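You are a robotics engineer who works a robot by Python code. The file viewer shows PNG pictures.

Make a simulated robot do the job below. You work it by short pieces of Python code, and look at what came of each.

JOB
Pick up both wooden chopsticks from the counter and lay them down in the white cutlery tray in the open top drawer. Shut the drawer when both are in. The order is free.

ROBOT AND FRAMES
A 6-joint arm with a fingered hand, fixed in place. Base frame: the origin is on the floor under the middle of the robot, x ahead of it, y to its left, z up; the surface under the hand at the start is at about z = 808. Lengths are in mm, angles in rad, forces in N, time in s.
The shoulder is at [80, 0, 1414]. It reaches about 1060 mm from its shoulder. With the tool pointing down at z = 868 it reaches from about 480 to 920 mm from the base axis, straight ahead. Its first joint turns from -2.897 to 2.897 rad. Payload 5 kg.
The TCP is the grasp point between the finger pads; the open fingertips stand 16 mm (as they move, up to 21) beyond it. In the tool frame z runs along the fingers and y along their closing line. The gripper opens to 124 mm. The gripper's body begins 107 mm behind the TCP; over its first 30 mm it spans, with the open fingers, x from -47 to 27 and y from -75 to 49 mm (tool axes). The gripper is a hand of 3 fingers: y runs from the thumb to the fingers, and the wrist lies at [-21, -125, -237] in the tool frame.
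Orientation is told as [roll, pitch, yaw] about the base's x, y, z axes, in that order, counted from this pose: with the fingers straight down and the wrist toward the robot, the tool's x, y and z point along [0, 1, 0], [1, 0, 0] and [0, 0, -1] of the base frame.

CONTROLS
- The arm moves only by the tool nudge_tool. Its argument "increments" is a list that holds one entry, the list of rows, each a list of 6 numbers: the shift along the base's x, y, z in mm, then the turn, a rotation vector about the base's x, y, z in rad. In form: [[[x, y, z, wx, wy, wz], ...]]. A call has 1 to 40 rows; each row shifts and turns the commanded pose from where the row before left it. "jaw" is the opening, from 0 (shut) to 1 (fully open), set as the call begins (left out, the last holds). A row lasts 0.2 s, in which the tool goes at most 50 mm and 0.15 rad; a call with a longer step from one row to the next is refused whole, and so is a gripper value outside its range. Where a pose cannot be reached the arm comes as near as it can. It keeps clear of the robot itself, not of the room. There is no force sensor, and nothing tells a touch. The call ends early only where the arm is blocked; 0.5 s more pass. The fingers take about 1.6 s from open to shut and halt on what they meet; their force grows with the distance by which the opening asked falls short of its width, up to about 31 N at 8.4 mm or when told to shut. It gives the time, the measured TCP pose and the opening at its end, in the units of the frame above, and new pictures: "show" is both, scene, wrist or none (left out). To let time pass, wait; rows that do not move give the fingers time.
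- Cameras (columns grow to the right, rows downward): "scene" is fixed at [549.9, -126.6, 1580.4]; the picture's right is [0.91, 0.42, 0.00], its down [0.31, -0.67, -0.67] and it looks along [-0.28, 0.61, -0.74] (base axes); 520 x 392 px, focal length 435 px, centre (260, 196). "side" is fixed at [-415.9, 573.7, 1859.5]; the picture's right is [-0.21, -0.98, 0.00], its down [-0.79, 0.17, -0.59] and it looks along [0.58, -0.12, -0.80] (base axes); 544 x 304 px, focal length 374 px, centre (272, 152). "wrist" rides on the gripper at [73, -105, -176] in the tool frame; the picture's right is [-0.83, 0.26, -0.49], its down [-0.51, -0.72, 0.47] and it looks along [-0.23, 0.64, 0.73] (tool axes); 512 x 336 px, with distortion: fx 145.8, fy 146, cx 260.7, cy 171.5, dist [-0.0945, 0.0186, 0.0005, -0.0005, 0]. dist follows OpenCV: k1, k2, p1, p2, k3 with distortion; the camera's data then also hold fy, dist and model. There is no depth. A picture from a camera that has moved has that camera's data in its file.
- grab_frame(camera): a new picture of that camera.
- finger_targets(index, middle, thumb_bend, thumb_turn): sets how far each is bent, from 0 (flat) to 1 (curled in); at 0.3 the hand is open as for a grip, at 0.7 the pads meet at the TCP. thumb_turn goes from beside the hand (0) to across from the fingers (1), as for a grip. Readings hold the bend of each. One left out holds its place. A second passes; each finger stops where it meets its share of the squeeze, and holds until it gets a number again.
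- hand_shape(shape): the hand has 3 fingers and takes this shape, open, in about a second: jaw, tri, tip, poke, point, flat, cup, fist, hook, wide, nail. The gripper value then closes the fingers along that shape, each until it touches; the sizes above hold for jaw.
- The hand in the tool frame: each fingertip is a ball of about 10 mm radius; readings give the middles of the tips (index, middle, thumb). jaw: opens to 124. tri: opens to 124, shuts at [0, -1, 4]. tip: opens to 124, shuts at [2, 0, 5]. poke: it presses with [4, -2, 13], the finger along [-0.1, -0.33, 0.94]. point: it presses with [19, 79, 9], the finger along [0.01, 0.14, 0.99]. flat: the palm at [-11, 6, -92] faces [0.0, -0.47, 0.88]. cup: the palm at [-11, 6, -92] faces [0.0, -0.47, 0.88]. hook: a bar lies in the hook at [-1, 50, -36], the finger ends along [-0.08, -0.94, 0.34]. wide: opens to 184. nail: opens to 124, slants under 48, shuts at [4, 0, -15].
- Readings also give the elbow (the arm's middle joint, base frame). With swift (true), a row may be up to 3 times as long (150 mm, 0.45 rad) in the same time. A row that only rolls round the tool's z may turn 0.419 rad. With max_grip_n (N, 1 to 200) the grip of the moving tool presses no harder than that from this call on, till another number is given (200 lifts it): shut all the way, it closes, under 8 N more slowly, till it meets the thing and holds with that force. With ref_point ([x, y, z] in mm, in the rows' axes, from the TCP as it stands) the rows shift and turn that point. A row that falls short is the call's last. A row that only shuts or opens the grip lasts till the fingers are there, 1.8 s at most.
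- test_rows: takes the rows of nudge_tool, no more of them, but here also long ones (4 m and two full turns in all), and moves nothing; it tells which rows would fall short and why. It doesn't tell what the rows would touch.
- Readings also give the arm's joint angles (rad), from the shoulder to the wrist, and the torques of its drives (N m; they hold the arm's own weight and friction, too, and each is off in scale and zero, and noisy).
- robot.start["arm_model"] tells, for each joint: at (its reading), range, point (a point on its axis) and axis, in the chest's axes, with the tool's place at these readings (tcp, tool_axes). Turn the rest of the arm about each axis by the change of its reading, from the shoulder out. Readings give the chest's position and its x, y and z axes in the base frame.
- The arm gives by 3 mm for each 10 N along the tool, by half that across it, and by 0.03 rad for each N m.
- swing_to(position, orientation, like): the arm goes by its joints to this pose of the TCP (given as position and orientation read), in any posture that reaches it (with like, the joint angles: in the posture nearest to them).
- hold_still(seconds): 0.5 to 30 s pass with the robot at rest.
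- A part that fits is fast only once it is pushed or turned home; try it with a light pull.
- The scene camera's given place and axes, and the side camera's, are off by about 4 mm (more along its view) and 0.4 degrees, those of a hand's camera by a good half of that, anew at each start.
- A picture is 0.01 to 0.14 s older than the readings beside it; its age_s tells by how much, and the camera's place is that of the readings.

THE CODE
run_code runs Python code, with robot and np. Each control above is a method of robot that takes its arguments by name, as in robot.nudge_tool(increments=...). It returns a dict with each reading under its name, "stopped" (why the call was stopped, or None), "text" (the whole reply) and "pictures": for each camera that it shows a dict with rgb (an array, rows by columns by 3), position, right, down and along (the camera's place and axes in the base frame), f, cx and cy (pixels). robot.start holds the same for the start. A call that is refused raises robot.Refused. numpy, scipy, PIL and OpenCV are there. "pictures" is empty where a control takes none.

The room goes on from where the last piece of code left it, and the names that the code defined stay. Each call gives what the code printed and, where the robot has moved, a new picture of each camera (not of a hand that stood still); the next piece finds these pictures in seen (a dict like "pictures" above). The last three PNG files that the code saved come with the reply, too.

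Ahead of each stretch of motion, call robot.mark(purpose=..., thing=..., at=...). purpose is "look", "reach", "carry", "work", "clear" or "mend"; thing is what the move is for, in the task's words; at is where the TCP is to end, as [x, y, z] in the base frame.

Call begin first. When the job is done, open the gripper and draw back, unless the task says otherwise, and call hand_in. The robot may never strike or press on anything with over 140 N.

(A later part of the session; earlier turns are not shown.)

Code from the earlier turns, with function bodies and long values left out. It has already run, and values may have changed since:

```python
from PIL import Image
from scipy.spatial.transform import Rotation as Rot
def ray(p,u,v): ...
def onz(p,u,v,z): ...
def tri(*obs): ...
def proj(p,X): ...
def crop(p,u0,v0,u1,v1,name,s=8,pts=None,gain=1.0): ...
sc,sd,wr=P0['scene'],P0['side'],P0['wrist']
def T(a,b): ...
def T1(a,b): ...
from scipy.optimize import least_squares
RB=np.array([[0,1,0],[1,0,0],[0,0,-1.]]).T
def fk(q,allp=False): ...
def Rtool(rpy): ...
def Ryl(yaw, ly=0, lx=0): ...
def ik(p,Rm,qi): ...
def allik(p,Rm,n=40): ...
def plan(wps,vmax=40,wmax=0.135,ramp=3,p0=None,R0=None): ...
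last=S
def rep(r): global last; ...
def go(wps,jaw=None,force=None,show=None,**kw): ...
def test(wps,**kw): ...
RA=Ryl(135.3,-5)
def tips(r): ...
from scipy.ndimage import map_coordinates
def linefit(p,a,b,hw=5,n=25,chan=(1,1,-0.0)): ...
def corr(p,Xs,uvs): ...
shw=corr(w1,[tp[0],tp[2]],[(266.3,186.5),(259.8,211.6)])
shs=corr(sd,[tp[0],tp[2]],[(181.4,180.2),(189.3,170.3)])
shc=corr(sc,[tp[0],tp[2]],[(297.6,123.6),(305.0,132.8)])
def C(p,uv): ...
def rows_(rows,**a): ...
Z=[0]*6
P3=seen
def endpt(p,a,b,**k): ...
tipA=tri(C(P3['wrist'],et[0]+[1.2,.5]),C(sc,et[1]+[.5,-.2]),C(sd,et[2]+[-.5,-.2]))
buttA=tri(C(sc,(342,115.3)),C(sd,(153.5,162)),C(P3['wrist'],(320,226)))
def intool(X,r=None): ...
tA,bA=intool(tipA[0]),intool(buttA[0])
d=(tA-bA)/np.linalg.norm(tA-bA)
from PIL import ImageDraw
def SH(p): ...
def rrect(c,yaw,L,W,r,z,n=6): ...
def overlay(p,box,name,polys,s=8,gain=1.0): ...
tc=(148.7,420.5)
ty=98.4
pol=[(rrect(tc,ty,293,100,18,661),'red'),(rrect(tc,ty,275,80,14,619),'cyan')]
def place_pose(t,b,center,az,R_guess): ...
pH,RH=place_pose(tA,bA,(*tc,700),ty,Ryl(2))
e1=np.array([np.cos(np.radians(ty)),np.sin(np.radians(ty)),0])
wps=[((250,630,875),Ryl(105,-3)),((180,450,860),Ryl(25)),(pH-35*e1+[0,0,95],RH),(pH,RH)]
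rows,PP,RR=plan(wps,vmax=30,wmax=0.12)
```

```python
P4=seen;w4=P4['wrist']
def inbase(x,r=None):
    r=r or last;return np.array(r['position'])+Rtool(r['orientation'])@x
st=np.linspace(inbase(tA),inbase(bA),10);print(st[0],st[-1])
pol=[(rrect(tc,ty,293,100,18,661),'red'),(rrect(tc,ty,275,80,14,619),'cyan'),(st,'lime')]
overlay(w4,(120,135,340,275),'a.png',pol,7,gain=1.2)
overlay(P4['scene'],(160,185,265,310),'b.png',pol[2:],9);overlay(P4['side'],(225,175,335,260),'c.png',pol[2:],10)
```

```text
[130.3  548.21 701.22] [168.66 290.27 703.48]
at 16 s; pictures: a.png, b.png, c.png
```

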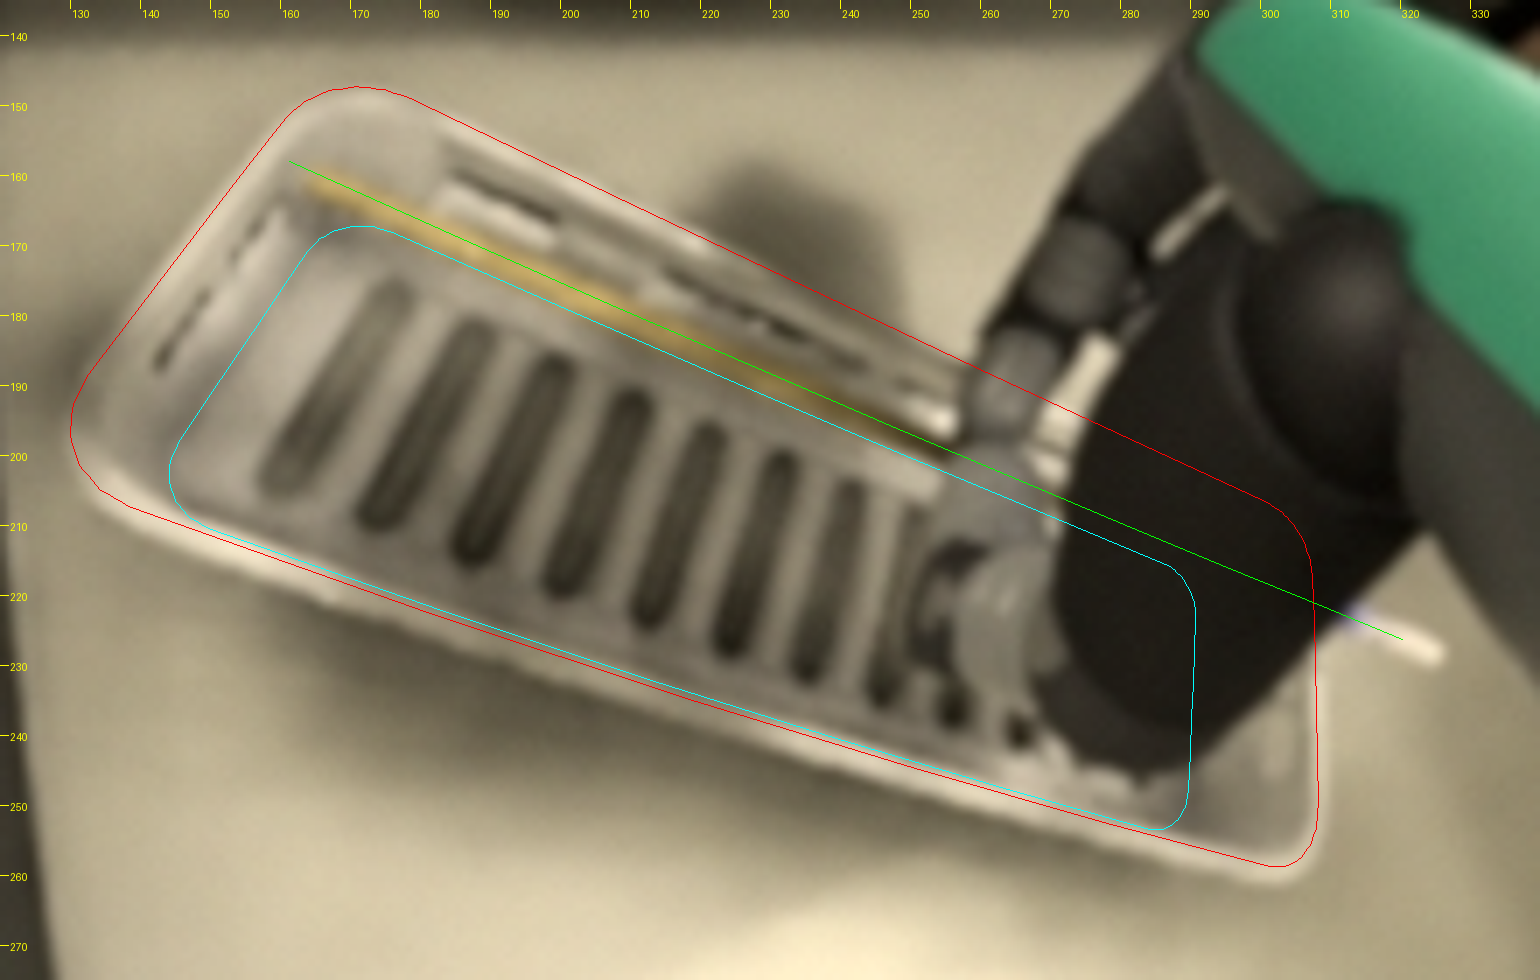

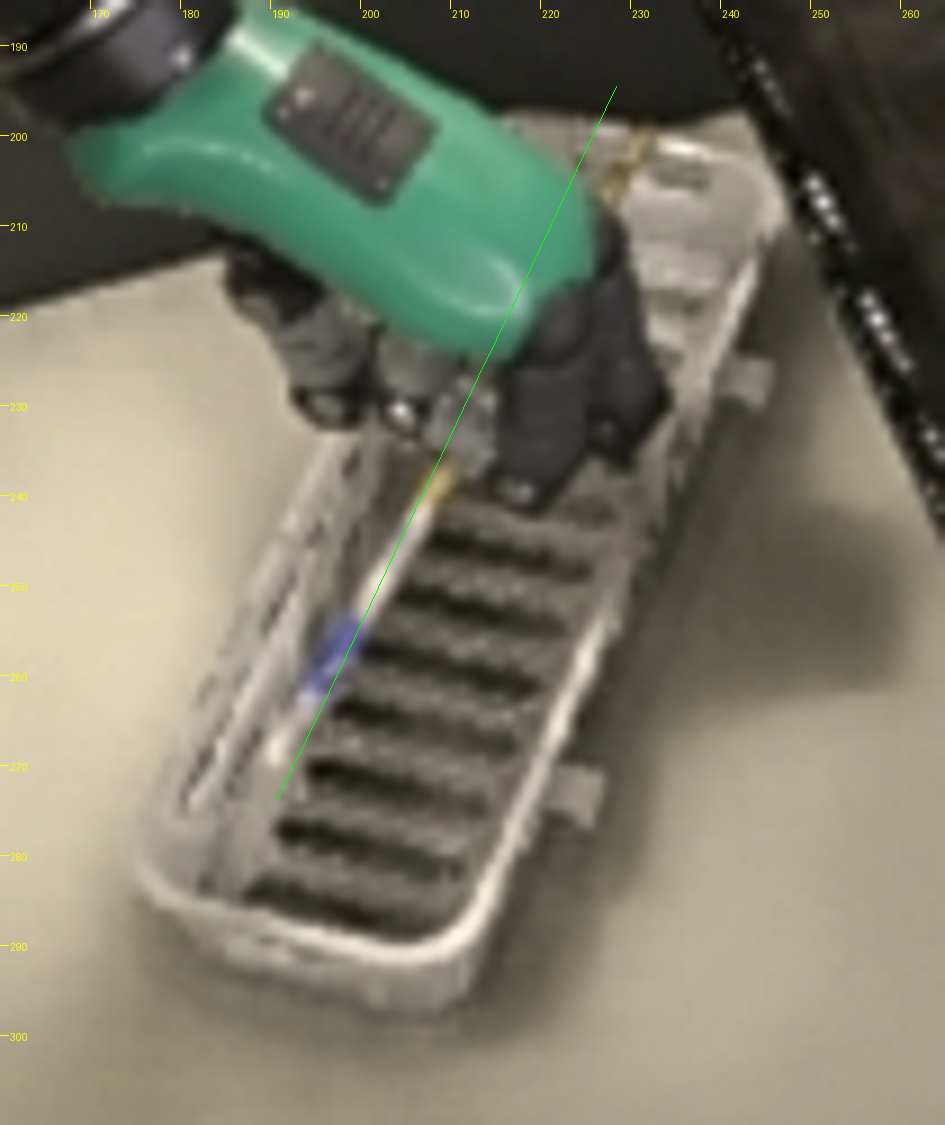

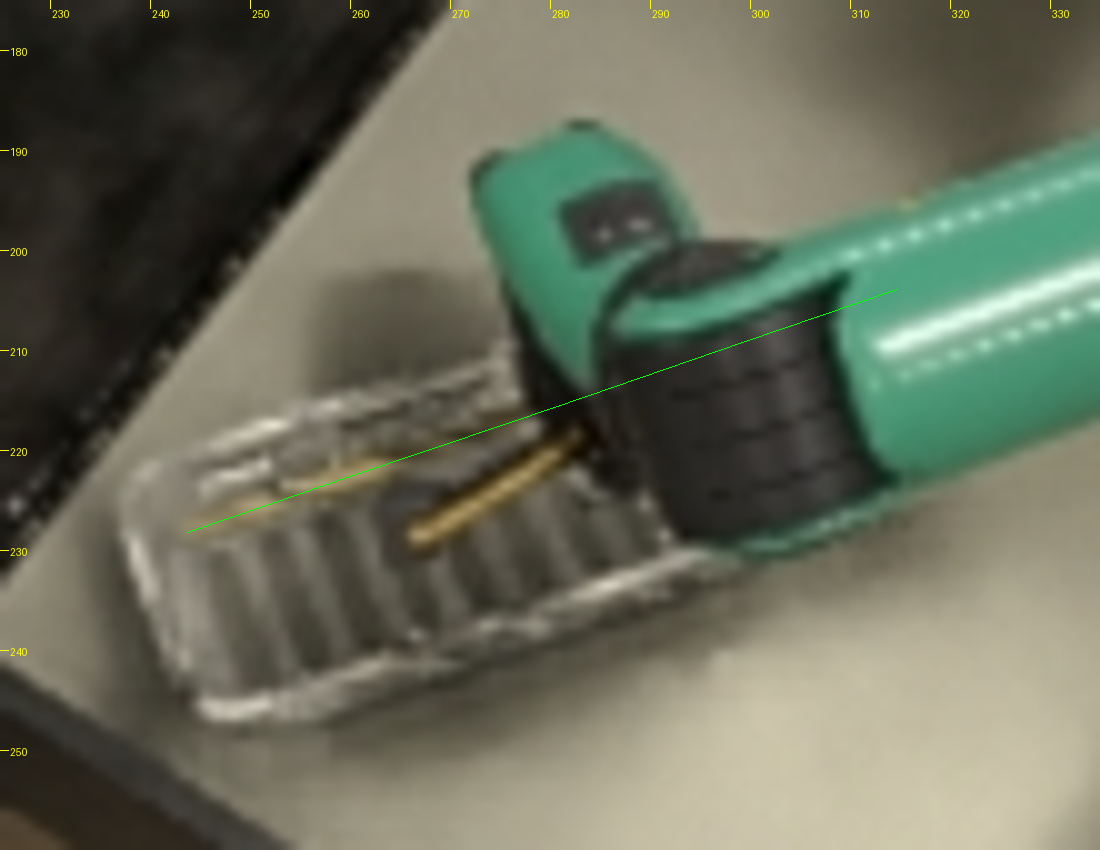

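```python
t_=tri(C(w4,(163.5,160.5)),C(sc,(231.8,199.5)),C(sd,(243,228.5)));b_=tri(C(w4,(325.5,228.7)),C(sc,(190,269.7)));print(t_,b_,np.linalg.norm(t_[0]-b_[0]))
print(intool(t_[0]),intool(b_[0]))
def grid(p,box,name,r,x=5,s=14,gain=1.6):
    crop(p,*box,name,s,gain=gain);im=Image.open(name);dr=ImageDraw.Draw(im)
    f=lambda y,z:tuple((proj(p,inbase(np.array([x,y,z]),r))+SH(p)-box[:2])*s)
    for y in range(-80,81,20):
        dr.line([f(y,z) for z in range(-100,1,10)],fill='red' if y==0 else 'yellow');dr.text(f(y,4),str(y),fill='cyan')
    for z in range(-100,1,20):
        dr.line([f(y,z) for y in range(-80,81,10)],fill='yellow');dr.text(f(84,z),str(z),fill='cyan')
    im.save(name)
grid(P4['scene'],(170,190,250,255),'a.png',last)
grid(w4,(225,125,340,270),'b.png',last,s=7)
```

```text
(array([138.31, 550.43, 683.08]), [0.4, 0.3, 0.2]) (array([163.68, 292.38, 714.66]), [2.5, 2.5]) 261.21804366283806
[141.32 -10.54  10.42] [-118.13    8.69  -13.08]
at 16 s; pictures: a.png, b.png
```

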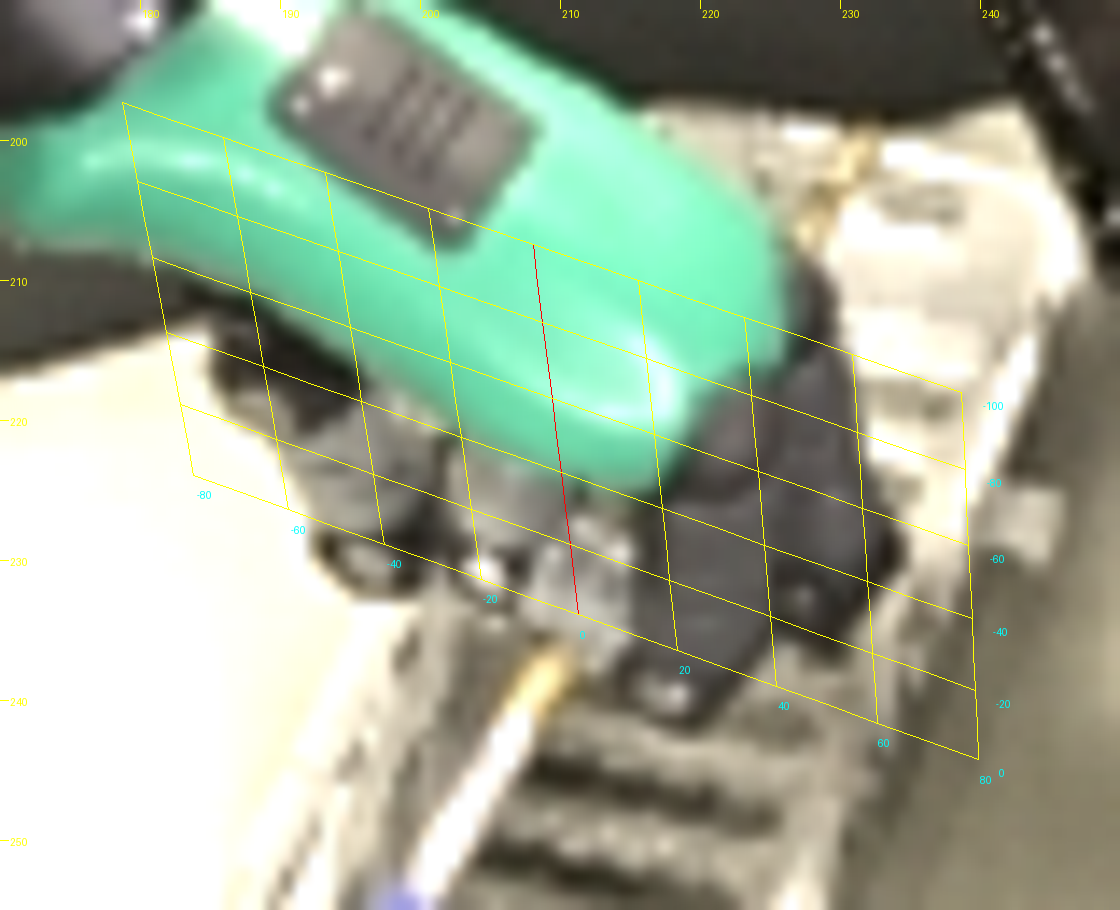

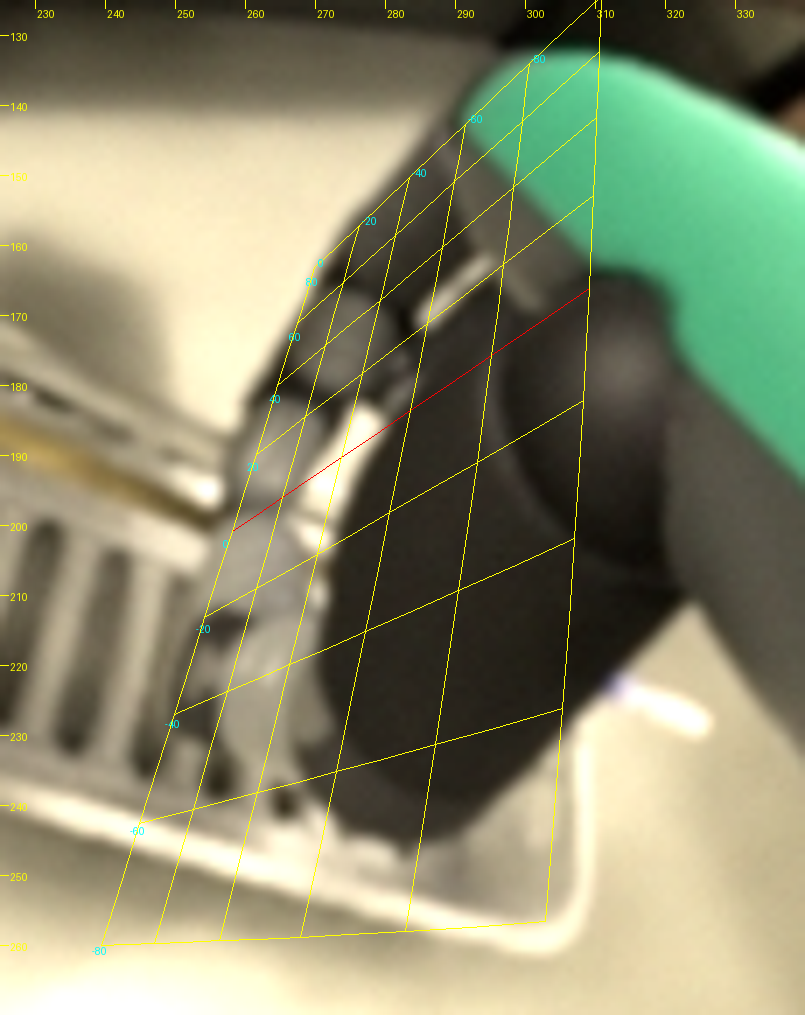

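```python
r4=last
r3={'position':[272.2,707.0,850.7],'orientation':list(Rot.from_matrix(Rot.from_rotvec(np.radians([-0.09,0.17,-0.02])).as_matrix()@RA@RB.T).as_euler('xyz'))}
def tcam(p,r):
    Rm=Rtool(r['orientation']);q=dict(p);q['position']=Rm.T@(p['position']-np.array(r['position']))
    for k in('right','down','along'):q[k]=Rm.T@p[k]
    return q
V={'w':tcam(w4,r4),'sc4':tcam(P4['scene'],r4),'sc3':tcam(P3['scene'],r3),'sd3':tcam(P3['side'],r3),'w3':tcam(P3['wrist'],r3)}
for k,v in V.items(): print(k,v['position'],v['position']/np.linalg.norm(v['position']))
print('thumb IP cap',tri(C(V['w'],(254.5,221.5)),C(V['sc3'],(305.3,135.3))))
print('thumb MCP cap',tri(C(V['w'],(271.5,229)),C(V['sc3'],(308,127))))
print('thumb IP ctr',tri(C(V['w'],(259.5,226)),C(V['sc3'],(309,134.5)),C(V['sc4'],(205,228))))
print('thumb IP ctr b',tri(C(V['w'],(259.5,226)),C(V['sc3'],(309,134.5)),C(V['sc4'],(197,227))))
crop(P3['scene'],285,105,330,145,'a.png',22,gain=1.5)
crop(P3['side'],160,150,205,195,'b.png',20,gain=1.6)
crop(P4['scene'],178,200,240,246,'c.png',18,gain=1.8)
```

```text
w [  73.58 -104.99 -174.27] [ 0.34 -0.49 -0.81]
sc4 [-572.86  386.48 -864.39] [-0.52  0.35 -0.78]
sc3 [ 334.18 -783.15 -761.23] [ 0.29 -0.69 -0.67]
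sd3 [  492.18   396.15 -1053.45] [ 0.4   0.32 -0.86]
w3 [  72.24 -104.7  -175.39] [ 0.33 -0.48 -0.81]
thumb IP cap (array([ 10.67, -41.32, -25.68]), [1.1, 1.1])
thumb MCP cap (array([ 10.01, -57.23, -65.06]), [0.7, 0.7])
thumb IP ctr (array([ -0.75, -27.91, -11.04]), [9.4, 5.5, 12.6])
thumb IP ctr b (array([ -1.54, -36.95, -17.16]), [3.1, 2.8, 1.2])
at 16 s; pictures: a.png, b.png, c.png
```

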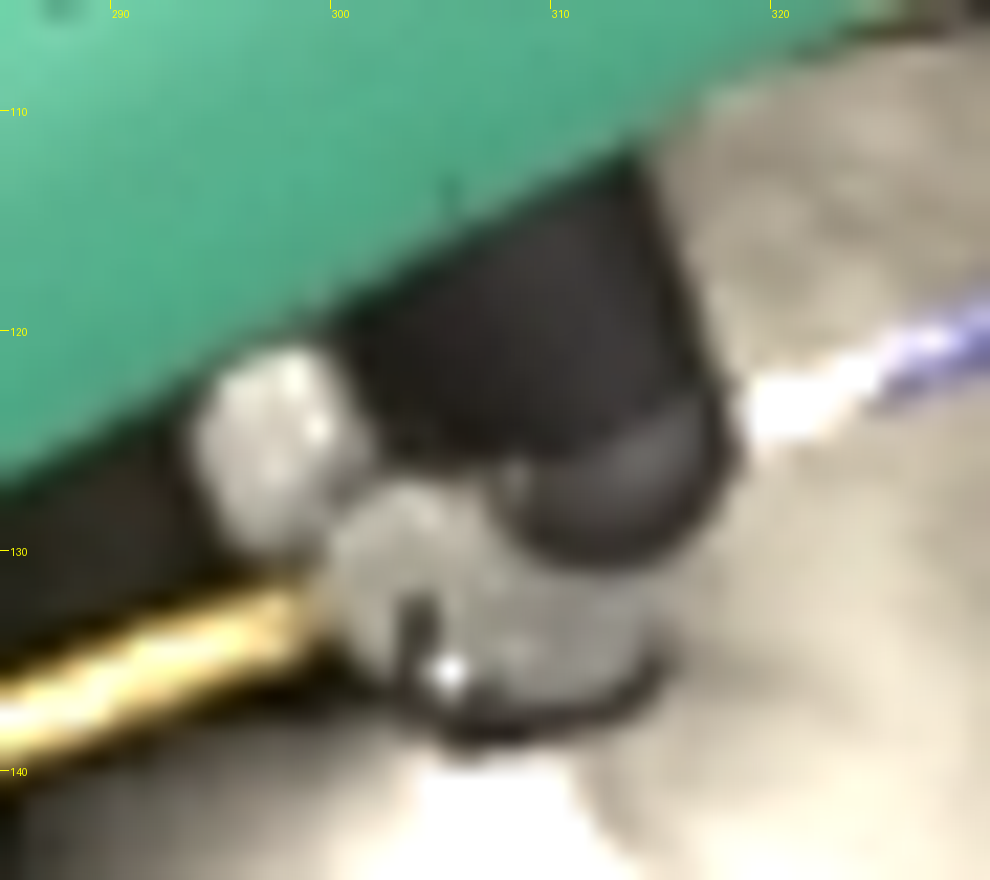

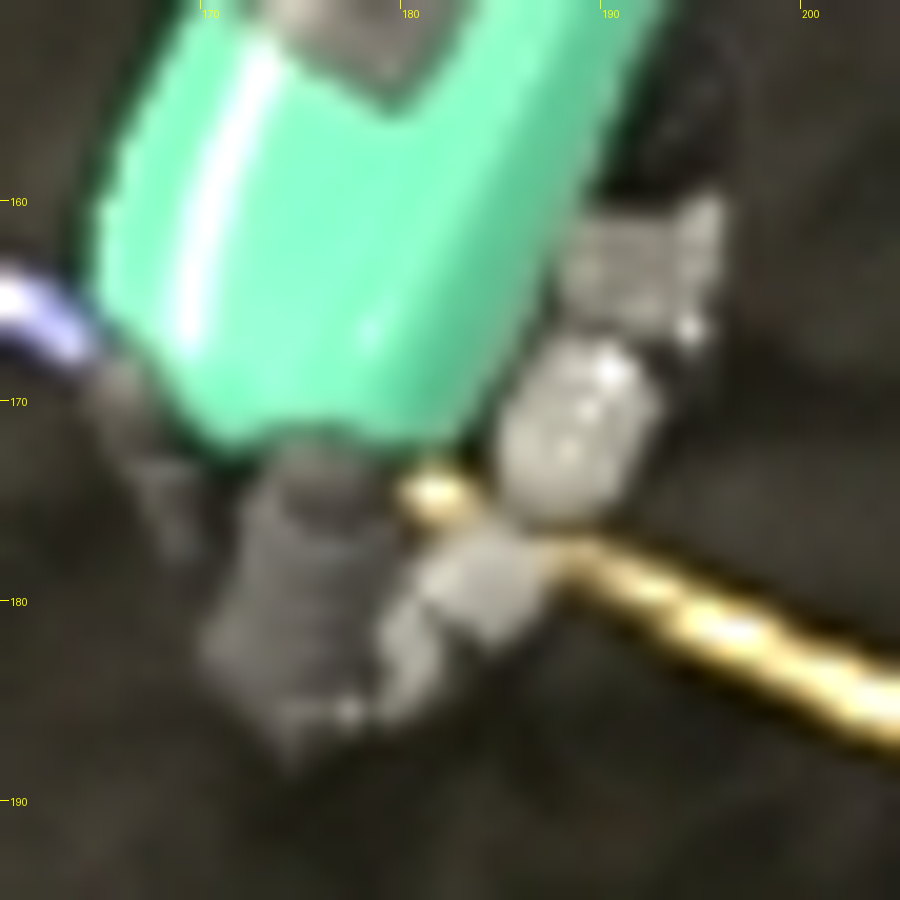

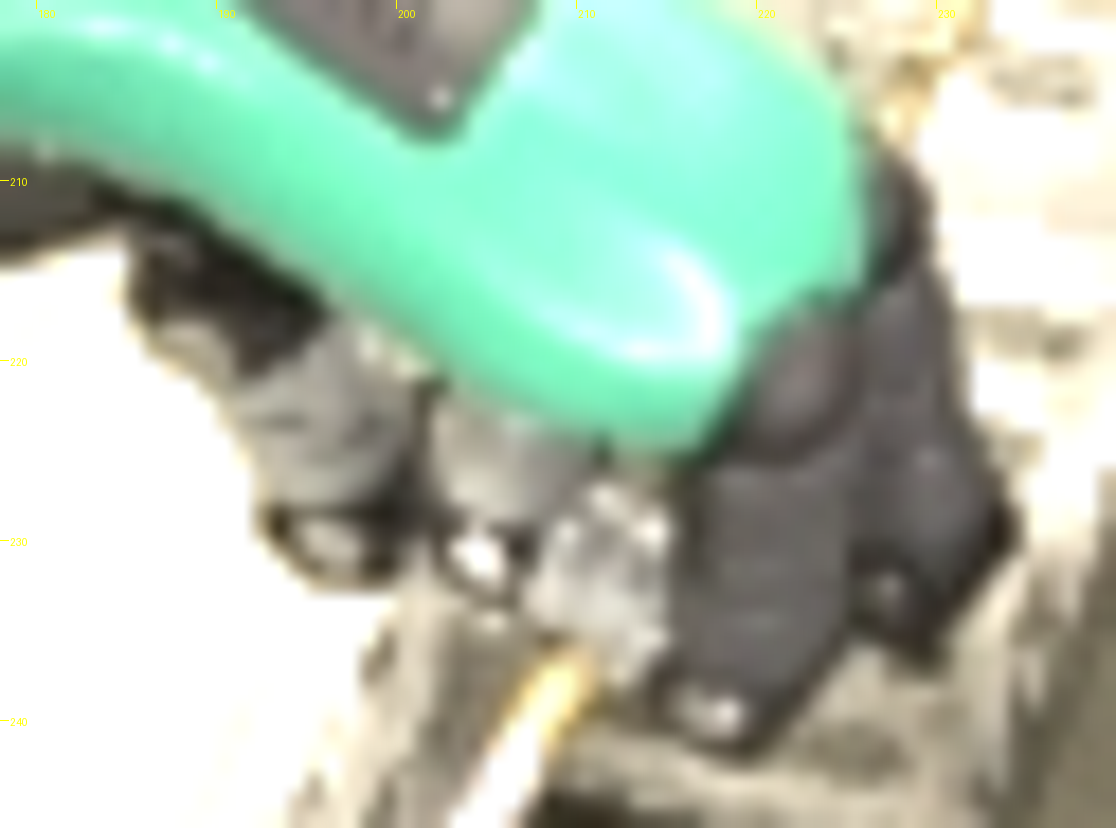

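```python
print('slot1',tri(C(w4,(167,191)),C(sc,(229,217)),C(sd,(248,236))))
print('slot3',tri(C(w4,(193.5,201)),C(sc,(223.5,228.7)),C(sd,(258.5,233))))
print('slot5',tri(C(w4,(217,210)),C(sc,(218.5,240.3)),C(sd,(268.5,229.5))))
print('index PIP',tri(C(V['sc4'],(229.5,231)),C(V['sd3'],(174,184))))
def onx(p,uv,x):
    o,d=ray(*C(p,uv));return o+d*(x-o[0])/d[0]
for x in (0,3): print('idx PIP cap-',onx(V['sc4'],(227,233),x))
for x in (17,20): print('idx PIP cap+',onx(V['sd3'],(177.5,185.5),x))
for x in (-26,-23): print('mid PIP cap-',onx(V['sc4'],(217.5,239.5),x))
for x in (-24,-21): print('mid DIP cap-',onx(V['sc4'],(204.5,230.7),x))
for x in (-12,-9): print('thumb IP cap-',onx(V['sc4'],(196.3,230),x))
for x in (14,17): print('idx DIP cap+',onx(V['w'],(261,180),x),onx(V['sd3'],(182.5,184),x))
# rim ridge fit in wrist picture
def ridge(p,poly,hw=3):
    img=p['rgb'].astype(float).sum(2);uv=np.array([proj(p,X)+SH(p) for X in poly]);out=[]
    for i in range(1,len(uv)-1):
        d=uv[i+1]-uv[i-1]
        if np.linalg.norm(d)<1e-6: continue
        d/=np.linalg.norm(d);n=np.array([-d[1],d[0]]);s=np.linspace(-hw,hw,31);q=uv[i]+s[:,None]*n
        v=map_coordinates(img,[q[:,1]-.5,q[:,0]-.5],order=3);k=v.argmax()
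        if 1<k<29: out.append(q[k])
    return np.array(out)
def dense(c,yaw,L,W,r,z,n=160):
    o=rrect(c,yaw,L,W,r,z);s=np.r_[0,np.cumsum(np.linalg.norm(np.diff(o,axis=0),axis=1))];t=np.linspace(0,s[-1],n)
    return np.array([np.interp(t,s,o[:,k]) for k in range(3)]).T
base=dense(tc,ty,289,98,17,661)
obs=[(sc,ridge(sc,base,2.5)),(sd,ridge(sd,base,2))];ow=ridge(w4,base,3.5);ow=np.array([q for q in ow if not(q[0]>252 and q[1]<238)]);obs.append((w4,ow))
def sdf(X,x):
    a=np.radians(x[2]);d=X[:2]-x[:2];q=np.abs([d@[np.cos(a),np.sin(a)],d@[-np.sin(a),np.cos(a)]])-np.array([x[3]/2,x[4]/2])+17
    return np.linalg.norm(np.maximum(q,0))+min(q.max(),0)-17
rays=[ray(*C(p,q)) for p,o in obs for q in o]
f=lambda x:[sdf(o+d*(x[5]-o[2])/d[2],x) for o,d in rays]
res=least_squares(f,[*tc,ty,289,98,661],loss='soft_l1');print(res.x,np.median(np.abs(res.fun)))
```

```text
slot1 (array([132.26, 536.12, 619.55]), [4.2, 0.5, 3.9])
slot3 (array([138.05, 494.82, 617.39]), [3.3, 0.8, 4.1])
slot5 (array([144.24, 454.68, 617.31]), [5.1, 1.0, 6.0])
index PIP (array([  6.16,  51.48, -37.41]), [1.1, 1.1])
idx PIP cap- [  0.    48.73 -34.43]
idx PIP cap- [  3.    46.96 -30.08]
idx PIP cap+ [ 17.    47.57 -35.5 ]
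idx PIP cap+ [ 20.    49.77 -41.93]
mid PIP cap- [-26.    36.31 -32.94]
mid PIP cap- [-23.    34.39 -28.38]
mid DIP cap- [-24.     1.08 -46.41]
mid DIP cap- [-21.    -1.02 -41.94]
thumb IP cap- [-12.   -31.47 -19.08]
thumb IP cap- [ -9.   -33.7  -14.56]
idx DIP cap+ [14.   29.61 -8.17] [14.   25.74 -9.57]
idx DIP cap+ [ 17.    22.83 -16.54] [ 17.    28.07 -16.11]
[147.95 420.15  98.46 289.1   96.45 659.49] 1.1421470921973764
at 16 s; pictures: none, as the robot has not moved
```

```python
tc=np.array([148.0,420.2]);ty=98.46
e1=np.array([np.cos(np.radians(ty)),np.sin(np.radians(ty)),0]);e2=np.array([e1[1],-e1[0],0])
def chain(op):
    th=[(-12-op,-16,10),(-38-op*.8,-21,10.5),(-56-op*.3,-62,13)];ix=[(9+op,-14,10),(26+op,-16,9),(48+op*.7,-37,10),(40,-85,12)]
    return np.vstack([np.linspace(c[i],c[i+1],12) for c in(th,ix) for i in range(len(c)-1)])
wall=np.vstack([np.linspace((s*39,619),(s*46,661),22) for s in(-1,1)]+[np.linspace((s*46,661),(s*51,661),4) for s in(-1,1)]+[np.linspace((-39,619),(39,619),20)])
def clear(phi,off,h,op):
    c=chain(op);a=np.radians(phi);y=c[:,0];u=-(c[:,1]+3)
    Y=off+y*np.cos(a)-u*np.sin(a);H=h+y*np.sin(a)+u*np.cos(a)
    return (np.hypot(Y[:,None]-wall[:,0],H[:,None]-wall[:,1])-c[:,2:3]).min()
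for phi in range(-40,41,10):
    best=(999,0)
    for off in range(-30,31,1):
        h=680
        while h>620 and min(clear(phi,off,h-1,0),clear(phi,off,h-1,5))>1.5:h-=1
        best=min(best,(h,off))
    print(phi,best)
```

```text
-40 (666, -30)
-30 (651, -30)
-20 (651, -25)
-10 (651, -13)
0 (653, 3)
10 (652, 12)
20 (652, 23)
30 (659, 30)
40 (672, 30)
at 16 s; pictures: none, as the robot has not moved
```

```python
tA,bA=intool(t_[0]),intool(b_[0])
def lay_pose(t,b,slope,phi,off,along=130,ztip=622):
    d=(t-b)/np.linalg.norm(t-b);s=np.radians(slope);want=e1*np.cos(s)-np.array([0,0,1.])*np.sin(s)
    yt=np.array([0,1.,0]);yt=yt-d*(yt@d);yt/=np.linalg.norm(yt)
    up=np.cross(e2,want);assert up[2]>0
    yw=e2*np.cos(np.radians(phi))+up*np.sin(np.radians(phi))
    Rm=np.array([want,yw,np.cross(want,yw)]).T@np.array([d,yt,np.cross(d,yt)])
    return np.r_[tc,ztip]+e1*along+e2*off-Rm@t,Rm
pL,RL=lay_pose(tA,bA,13,-10,-13)
print(pL,np.degrees(Rot.from_matrix(RL@RB.T).as_euler('xyz')),pL+RL@tA,pL+RL@bA,pL+RL@np.array([5,0,-3]))
wps=[(pL+[0,0,22],RL),(pL,RL)]
rows,PP,RR=plan(wps,vmax=[12,7],wmax=0.06,ramp=1)
for p,Rm in zip(PP,RR):
    a,b=p+Rm@tA-np.r_[tc,0],p+Rm@bA-np.r_[tc,0];print(p,' tip',round(a@e1),round(a@e2),round(a[2]),' butt',round(b@e1),round(b@e2),round(b[2]))
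r=go(wps,vmax=[12,7],wmax=0.06,ramp=1)
```

```text
[136.13 409.37 651.67] [-8.69  8.75  2.03] [116.02 546.87 622.  ] [153.46 295.12 680.76] [136.28 414.78 653.85]
[151.41 411.1  695.47]  tip 132 9 682  butt -127 -4 711
[148.25 410.74 692.58]  tip 132 5 677  butt -127 -6 710
[142.44 410.09 686.69]  tip 131 -2 666  butt -126 -11 708
[138.11 409.6  680.66]  tip 131 -9 656  butt -126 -13 706
[136.16 409.38 674.48]  tip 130 -13 645  butt -125 -13 703
[136.13 409.37 668.16]  tip 130 -13 638  butt -125 -13 697
[136.13 409.37 661.68]  tip 130 -13 632  butt -125 -13 691
[136.13 409.37 655.04]  tip 130 -13 625  butt -125 -13 684
[136.13 409.37 651.67]  tip 130 -13 622  butt -125 -13 681
8 rows
stopped None t 17.9 pos [136.5, 409.2, 652.2] err [ 0.37 -0.17  0.53] rot err deg [0.15 0.02 0.07] w 0.0
 tips [[8.0, 8.6, -14.0], [-13.2, -3.4, -69.6], [3.0, -11.9, -15.9]] bend [0.75, 0.99, 0.52, 1.0] 
 q [-1.646, 0.058, 0.0, 1.361, -0.489, -1.576, 1.585] tau [-0.23, 11.5, 1.3, 11.74, -0.81, 0.08, 0.26]
at 18 s; pictures: scene, wrist, side
```

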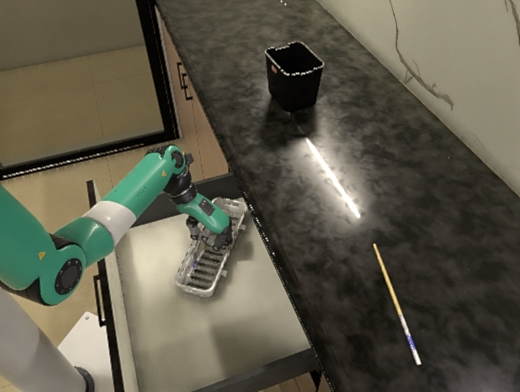

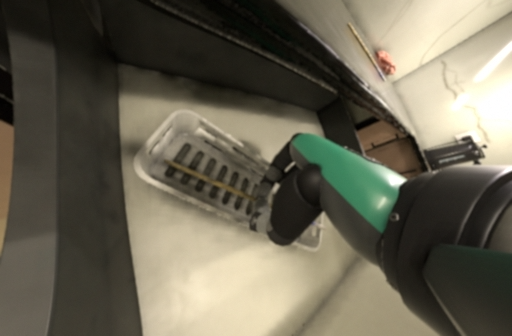

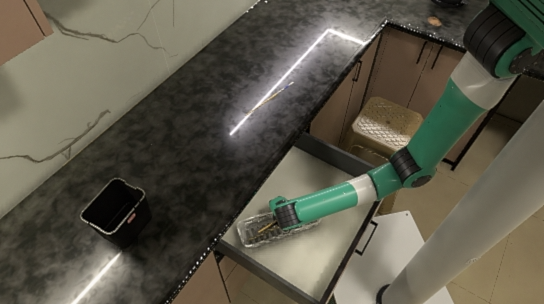

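```python
P5=seen
def show_tray(P,t=None,b=None):
    pol=[(rrect(tc,ty,289,96.5,17,660),'red'),(rrect(tc,ty,270,76,14,619),'cyan')]
    if t is not None: pol.append((np.linspace(inbase(t),inbase(b),10),'lime'))
    overlay(P['wrist'],(120,100,340,265),'a.png',pol,6,gain=1.2)
    overlay(P['scene'],(160,185,265,310),'b.png',pol[2:],8);overlay(P['side'],(225,175,335,260),'c.png',pol[2:],9)
show_tray(P5,tA,bA)
```

```text
at 18 s; pictures: a.png, b.png, c.png
```

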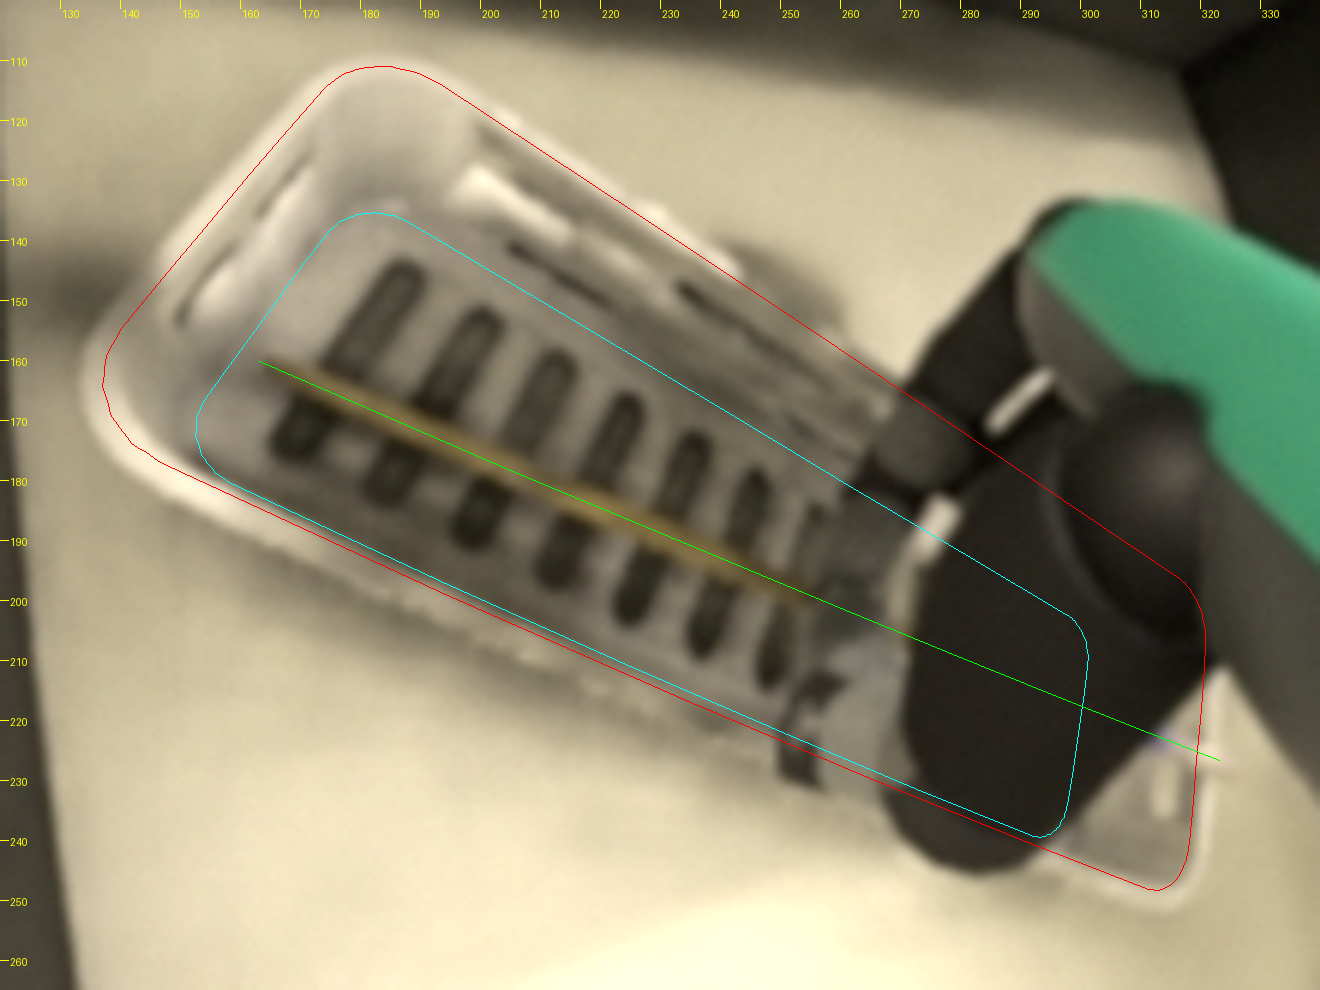

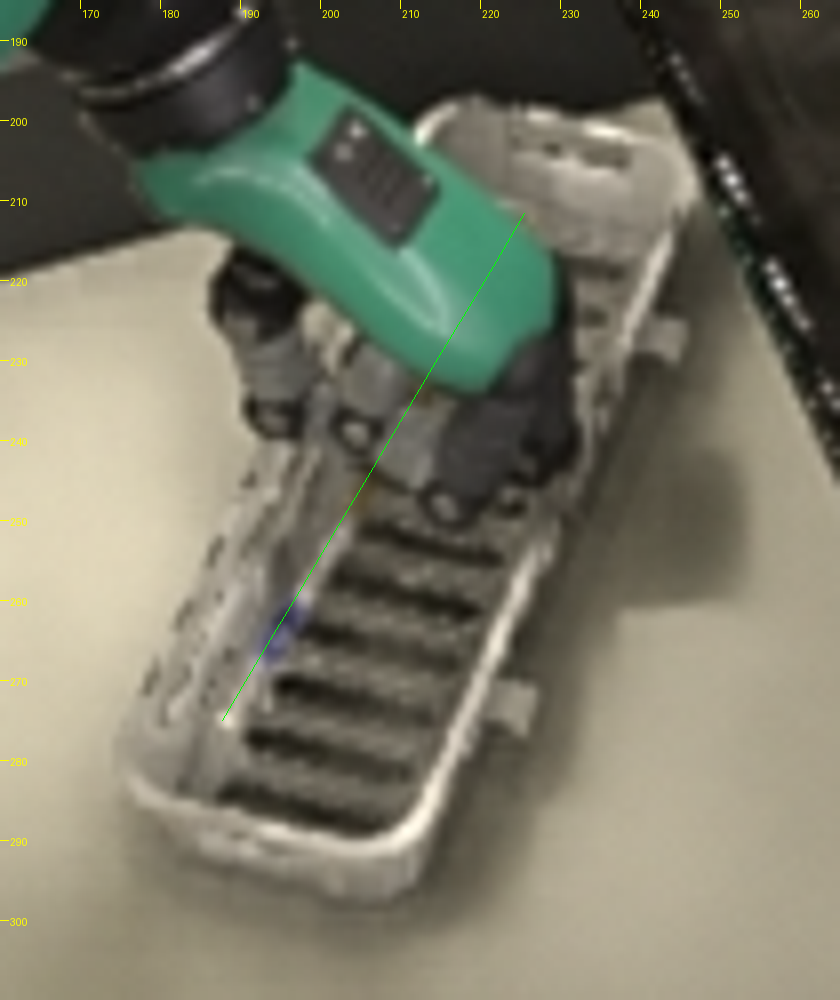

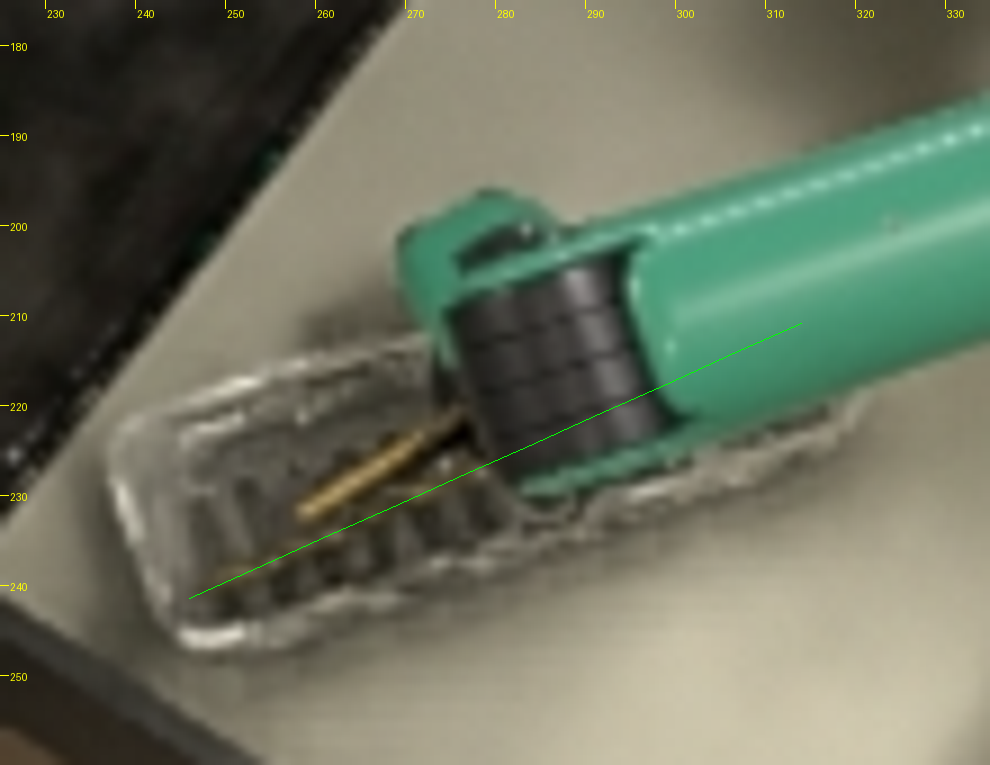

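```python
robot.mark(purpose='clear',thing='first wooden chopstick',at=[140,410,700])
r=rows_([Z,Z,Z],jaw=0.13,show='both')
r_=robot.grab_frame(camera='side')
show_tray({**r['pictures'],**r_['pictures']})
```

```text
stopped None t 19.5 pos [136.6, 409.3, 652.4] err [ 0.47 -0.07  0.73] rot err deg [0.15 0.02 0.07] w 15.7
 tips [[4.7, 17.0, -13.9], [-12.4, -4.5, -57.6], [2.6, -18.3, -16.7]] bend [0.73, 0.93, 0.5, 1.0] 
 q [-1.646, 0.056, 0.0, 1.363, -0.49, -1.576, 1.587] tau [-0.2, 12.48, 1.29, 11.53, -0.86, -0.02, 0.22]
at 20 s; pictures: scene, wrist, side, a.png, b.png, c.png
```

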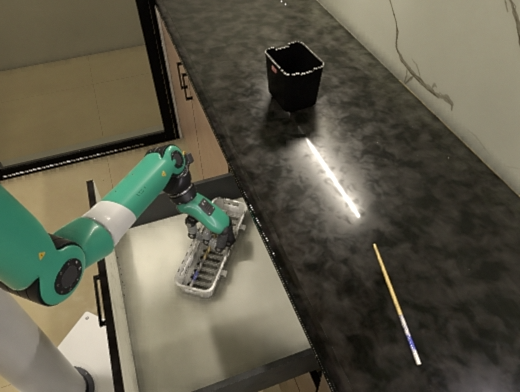

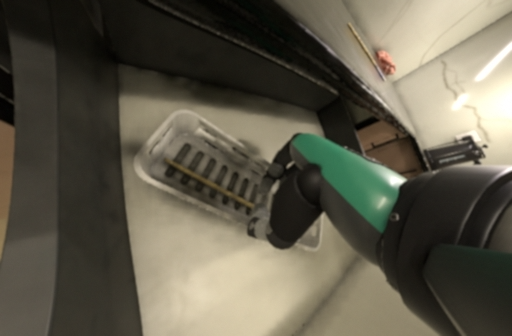

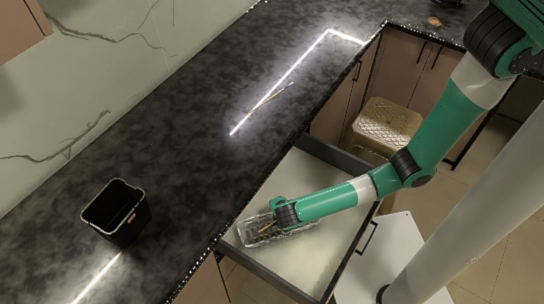

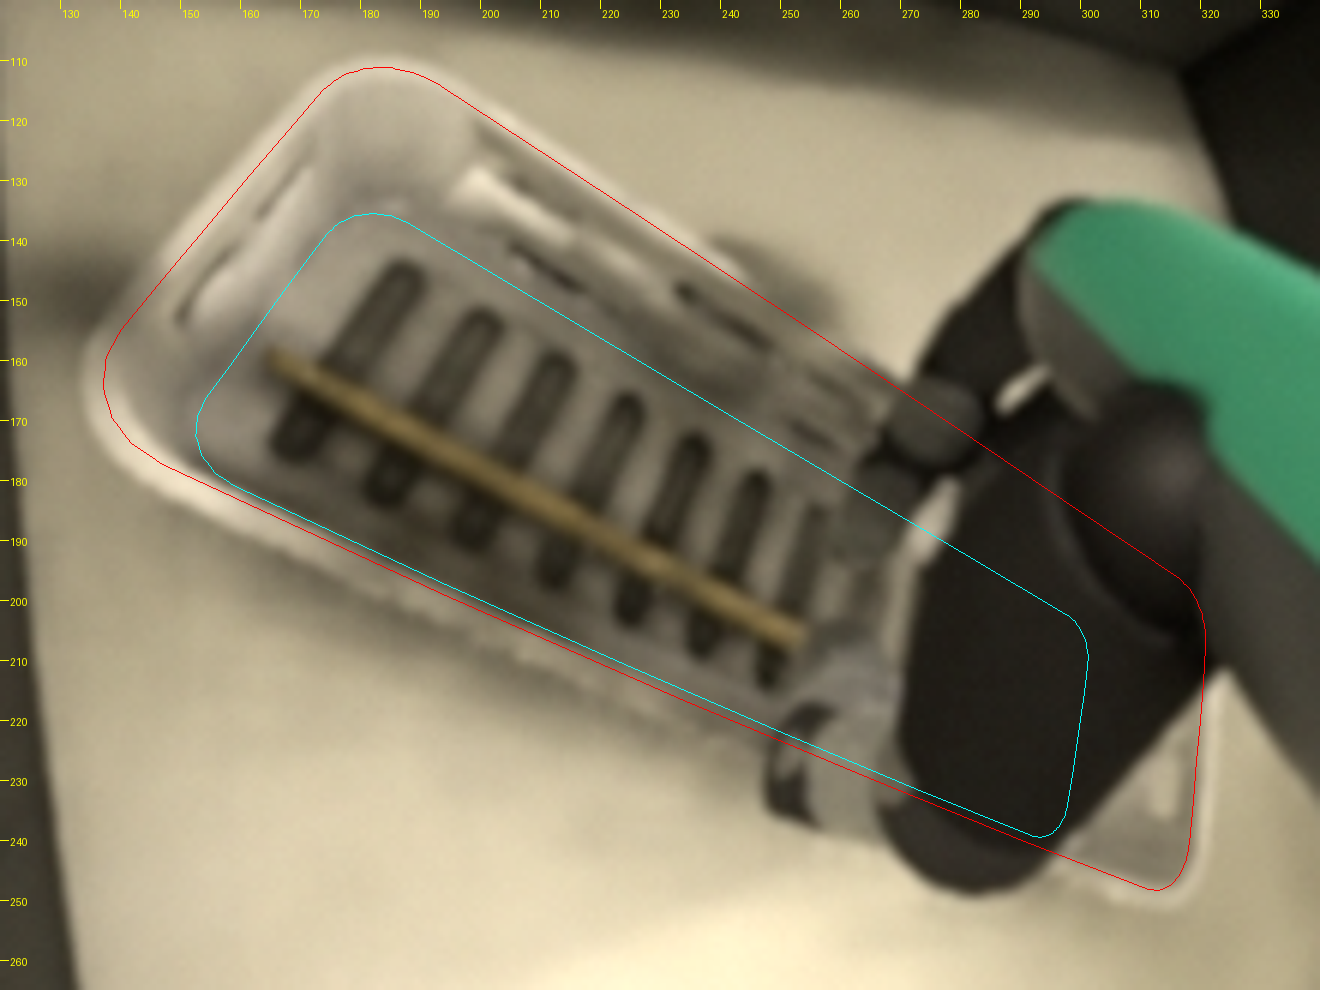

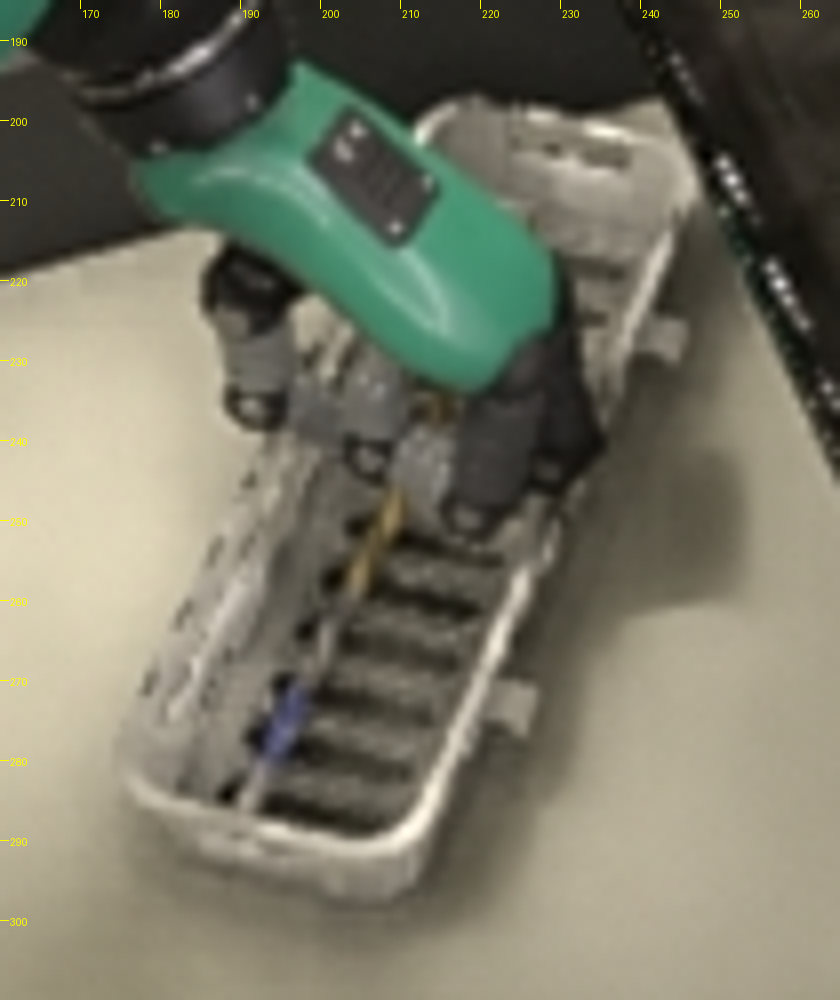

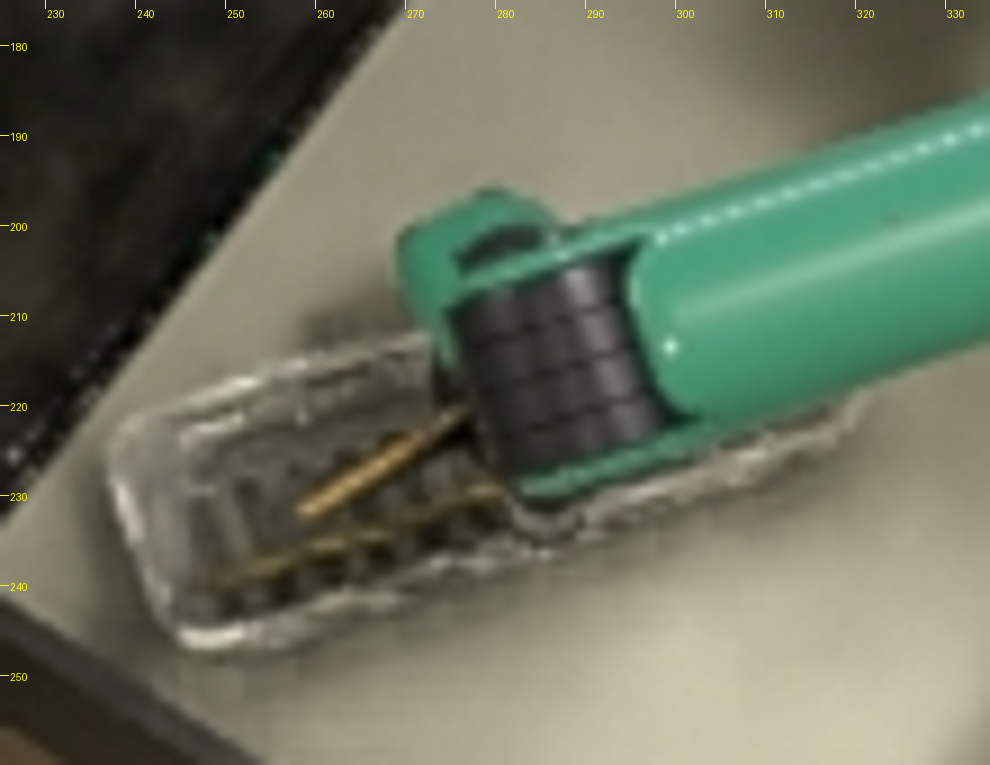

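```python
RBk=Ryl(32.8);pB=np.array([606.5,354.0,0])
wps=[((140,403,720),Ryl(4,3,3)),((195,378,832),Ryl(12)),((420,360,880),Ryl(25)),(pB+[0,0,845],RBk)]
rows,PP,RR=plan(wps,vmax=42,wmax=0.12,ramp=2)
for p in PP: print(p,round(p[0]+p[1]))
t=robot.test_rows(increments=[rows])['text'];print(t)
if 'every row is in reach' in t:
    robot.mark(purpose='reach',thing='second wooden chopstick',at=[606,354,804])
    r=go(wps,jaw=0.17,vmax=42,wmax=0.12,ramp=2)
```

```text
[136.13 409.37 651.67] 546
[136.28 408.74 663.57] 545
[137.36 406.75 687.48] 544
[140.42 402.5  723.73] 543
[151.79 394.72 765.86] 547
[172.29 384.97 807.03] 557
[196.41 377.72 832.86] 574
[226.61 373.21 846.95] 600
[265.37 369.31 859.15] 635
[309.45 365.98 868.98] 675
[355.6  363.2  875.95] 719
[400.58 360.9  879.58] 761
[442.1  359.01 879.49] 801
[483.1  357.3  875.87] 840
[524.18 355.83 868.86] 880
[565.31 354.7  858.54] 920
[592.76 354.18 849.86] 947
[606.5 354.  845. ] 960
every row is in reach
fingertips at the last pose, as now bent (base frame): [[620.0, 368.0, 860.0], [611.0, 341.0, 903.0], [590.0, 346.0, 862.0]]
17 rows
stopped None t 23.3 pos [604.1, 354.1, 846.2] err [-2.4  0.1  1.2] rot err deg [0.   0.21 0.03] w 18.2
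 tips [[4.7, 20.2, -14.1], [-12.4, -4.5, -57.6], [2.7, -21.2, -16.1]] bend [0.72, 0.93, 0.5, 1.0] 
 q [-0.555, 0.26, 0.0, 1.585, 0.014, -1.203, -0.017] tau [-0.92, 18.48, 1.12, 13.31, 0.42, 1.71, 0.3]
at 23 s; pictures: scene, wrist, side
```

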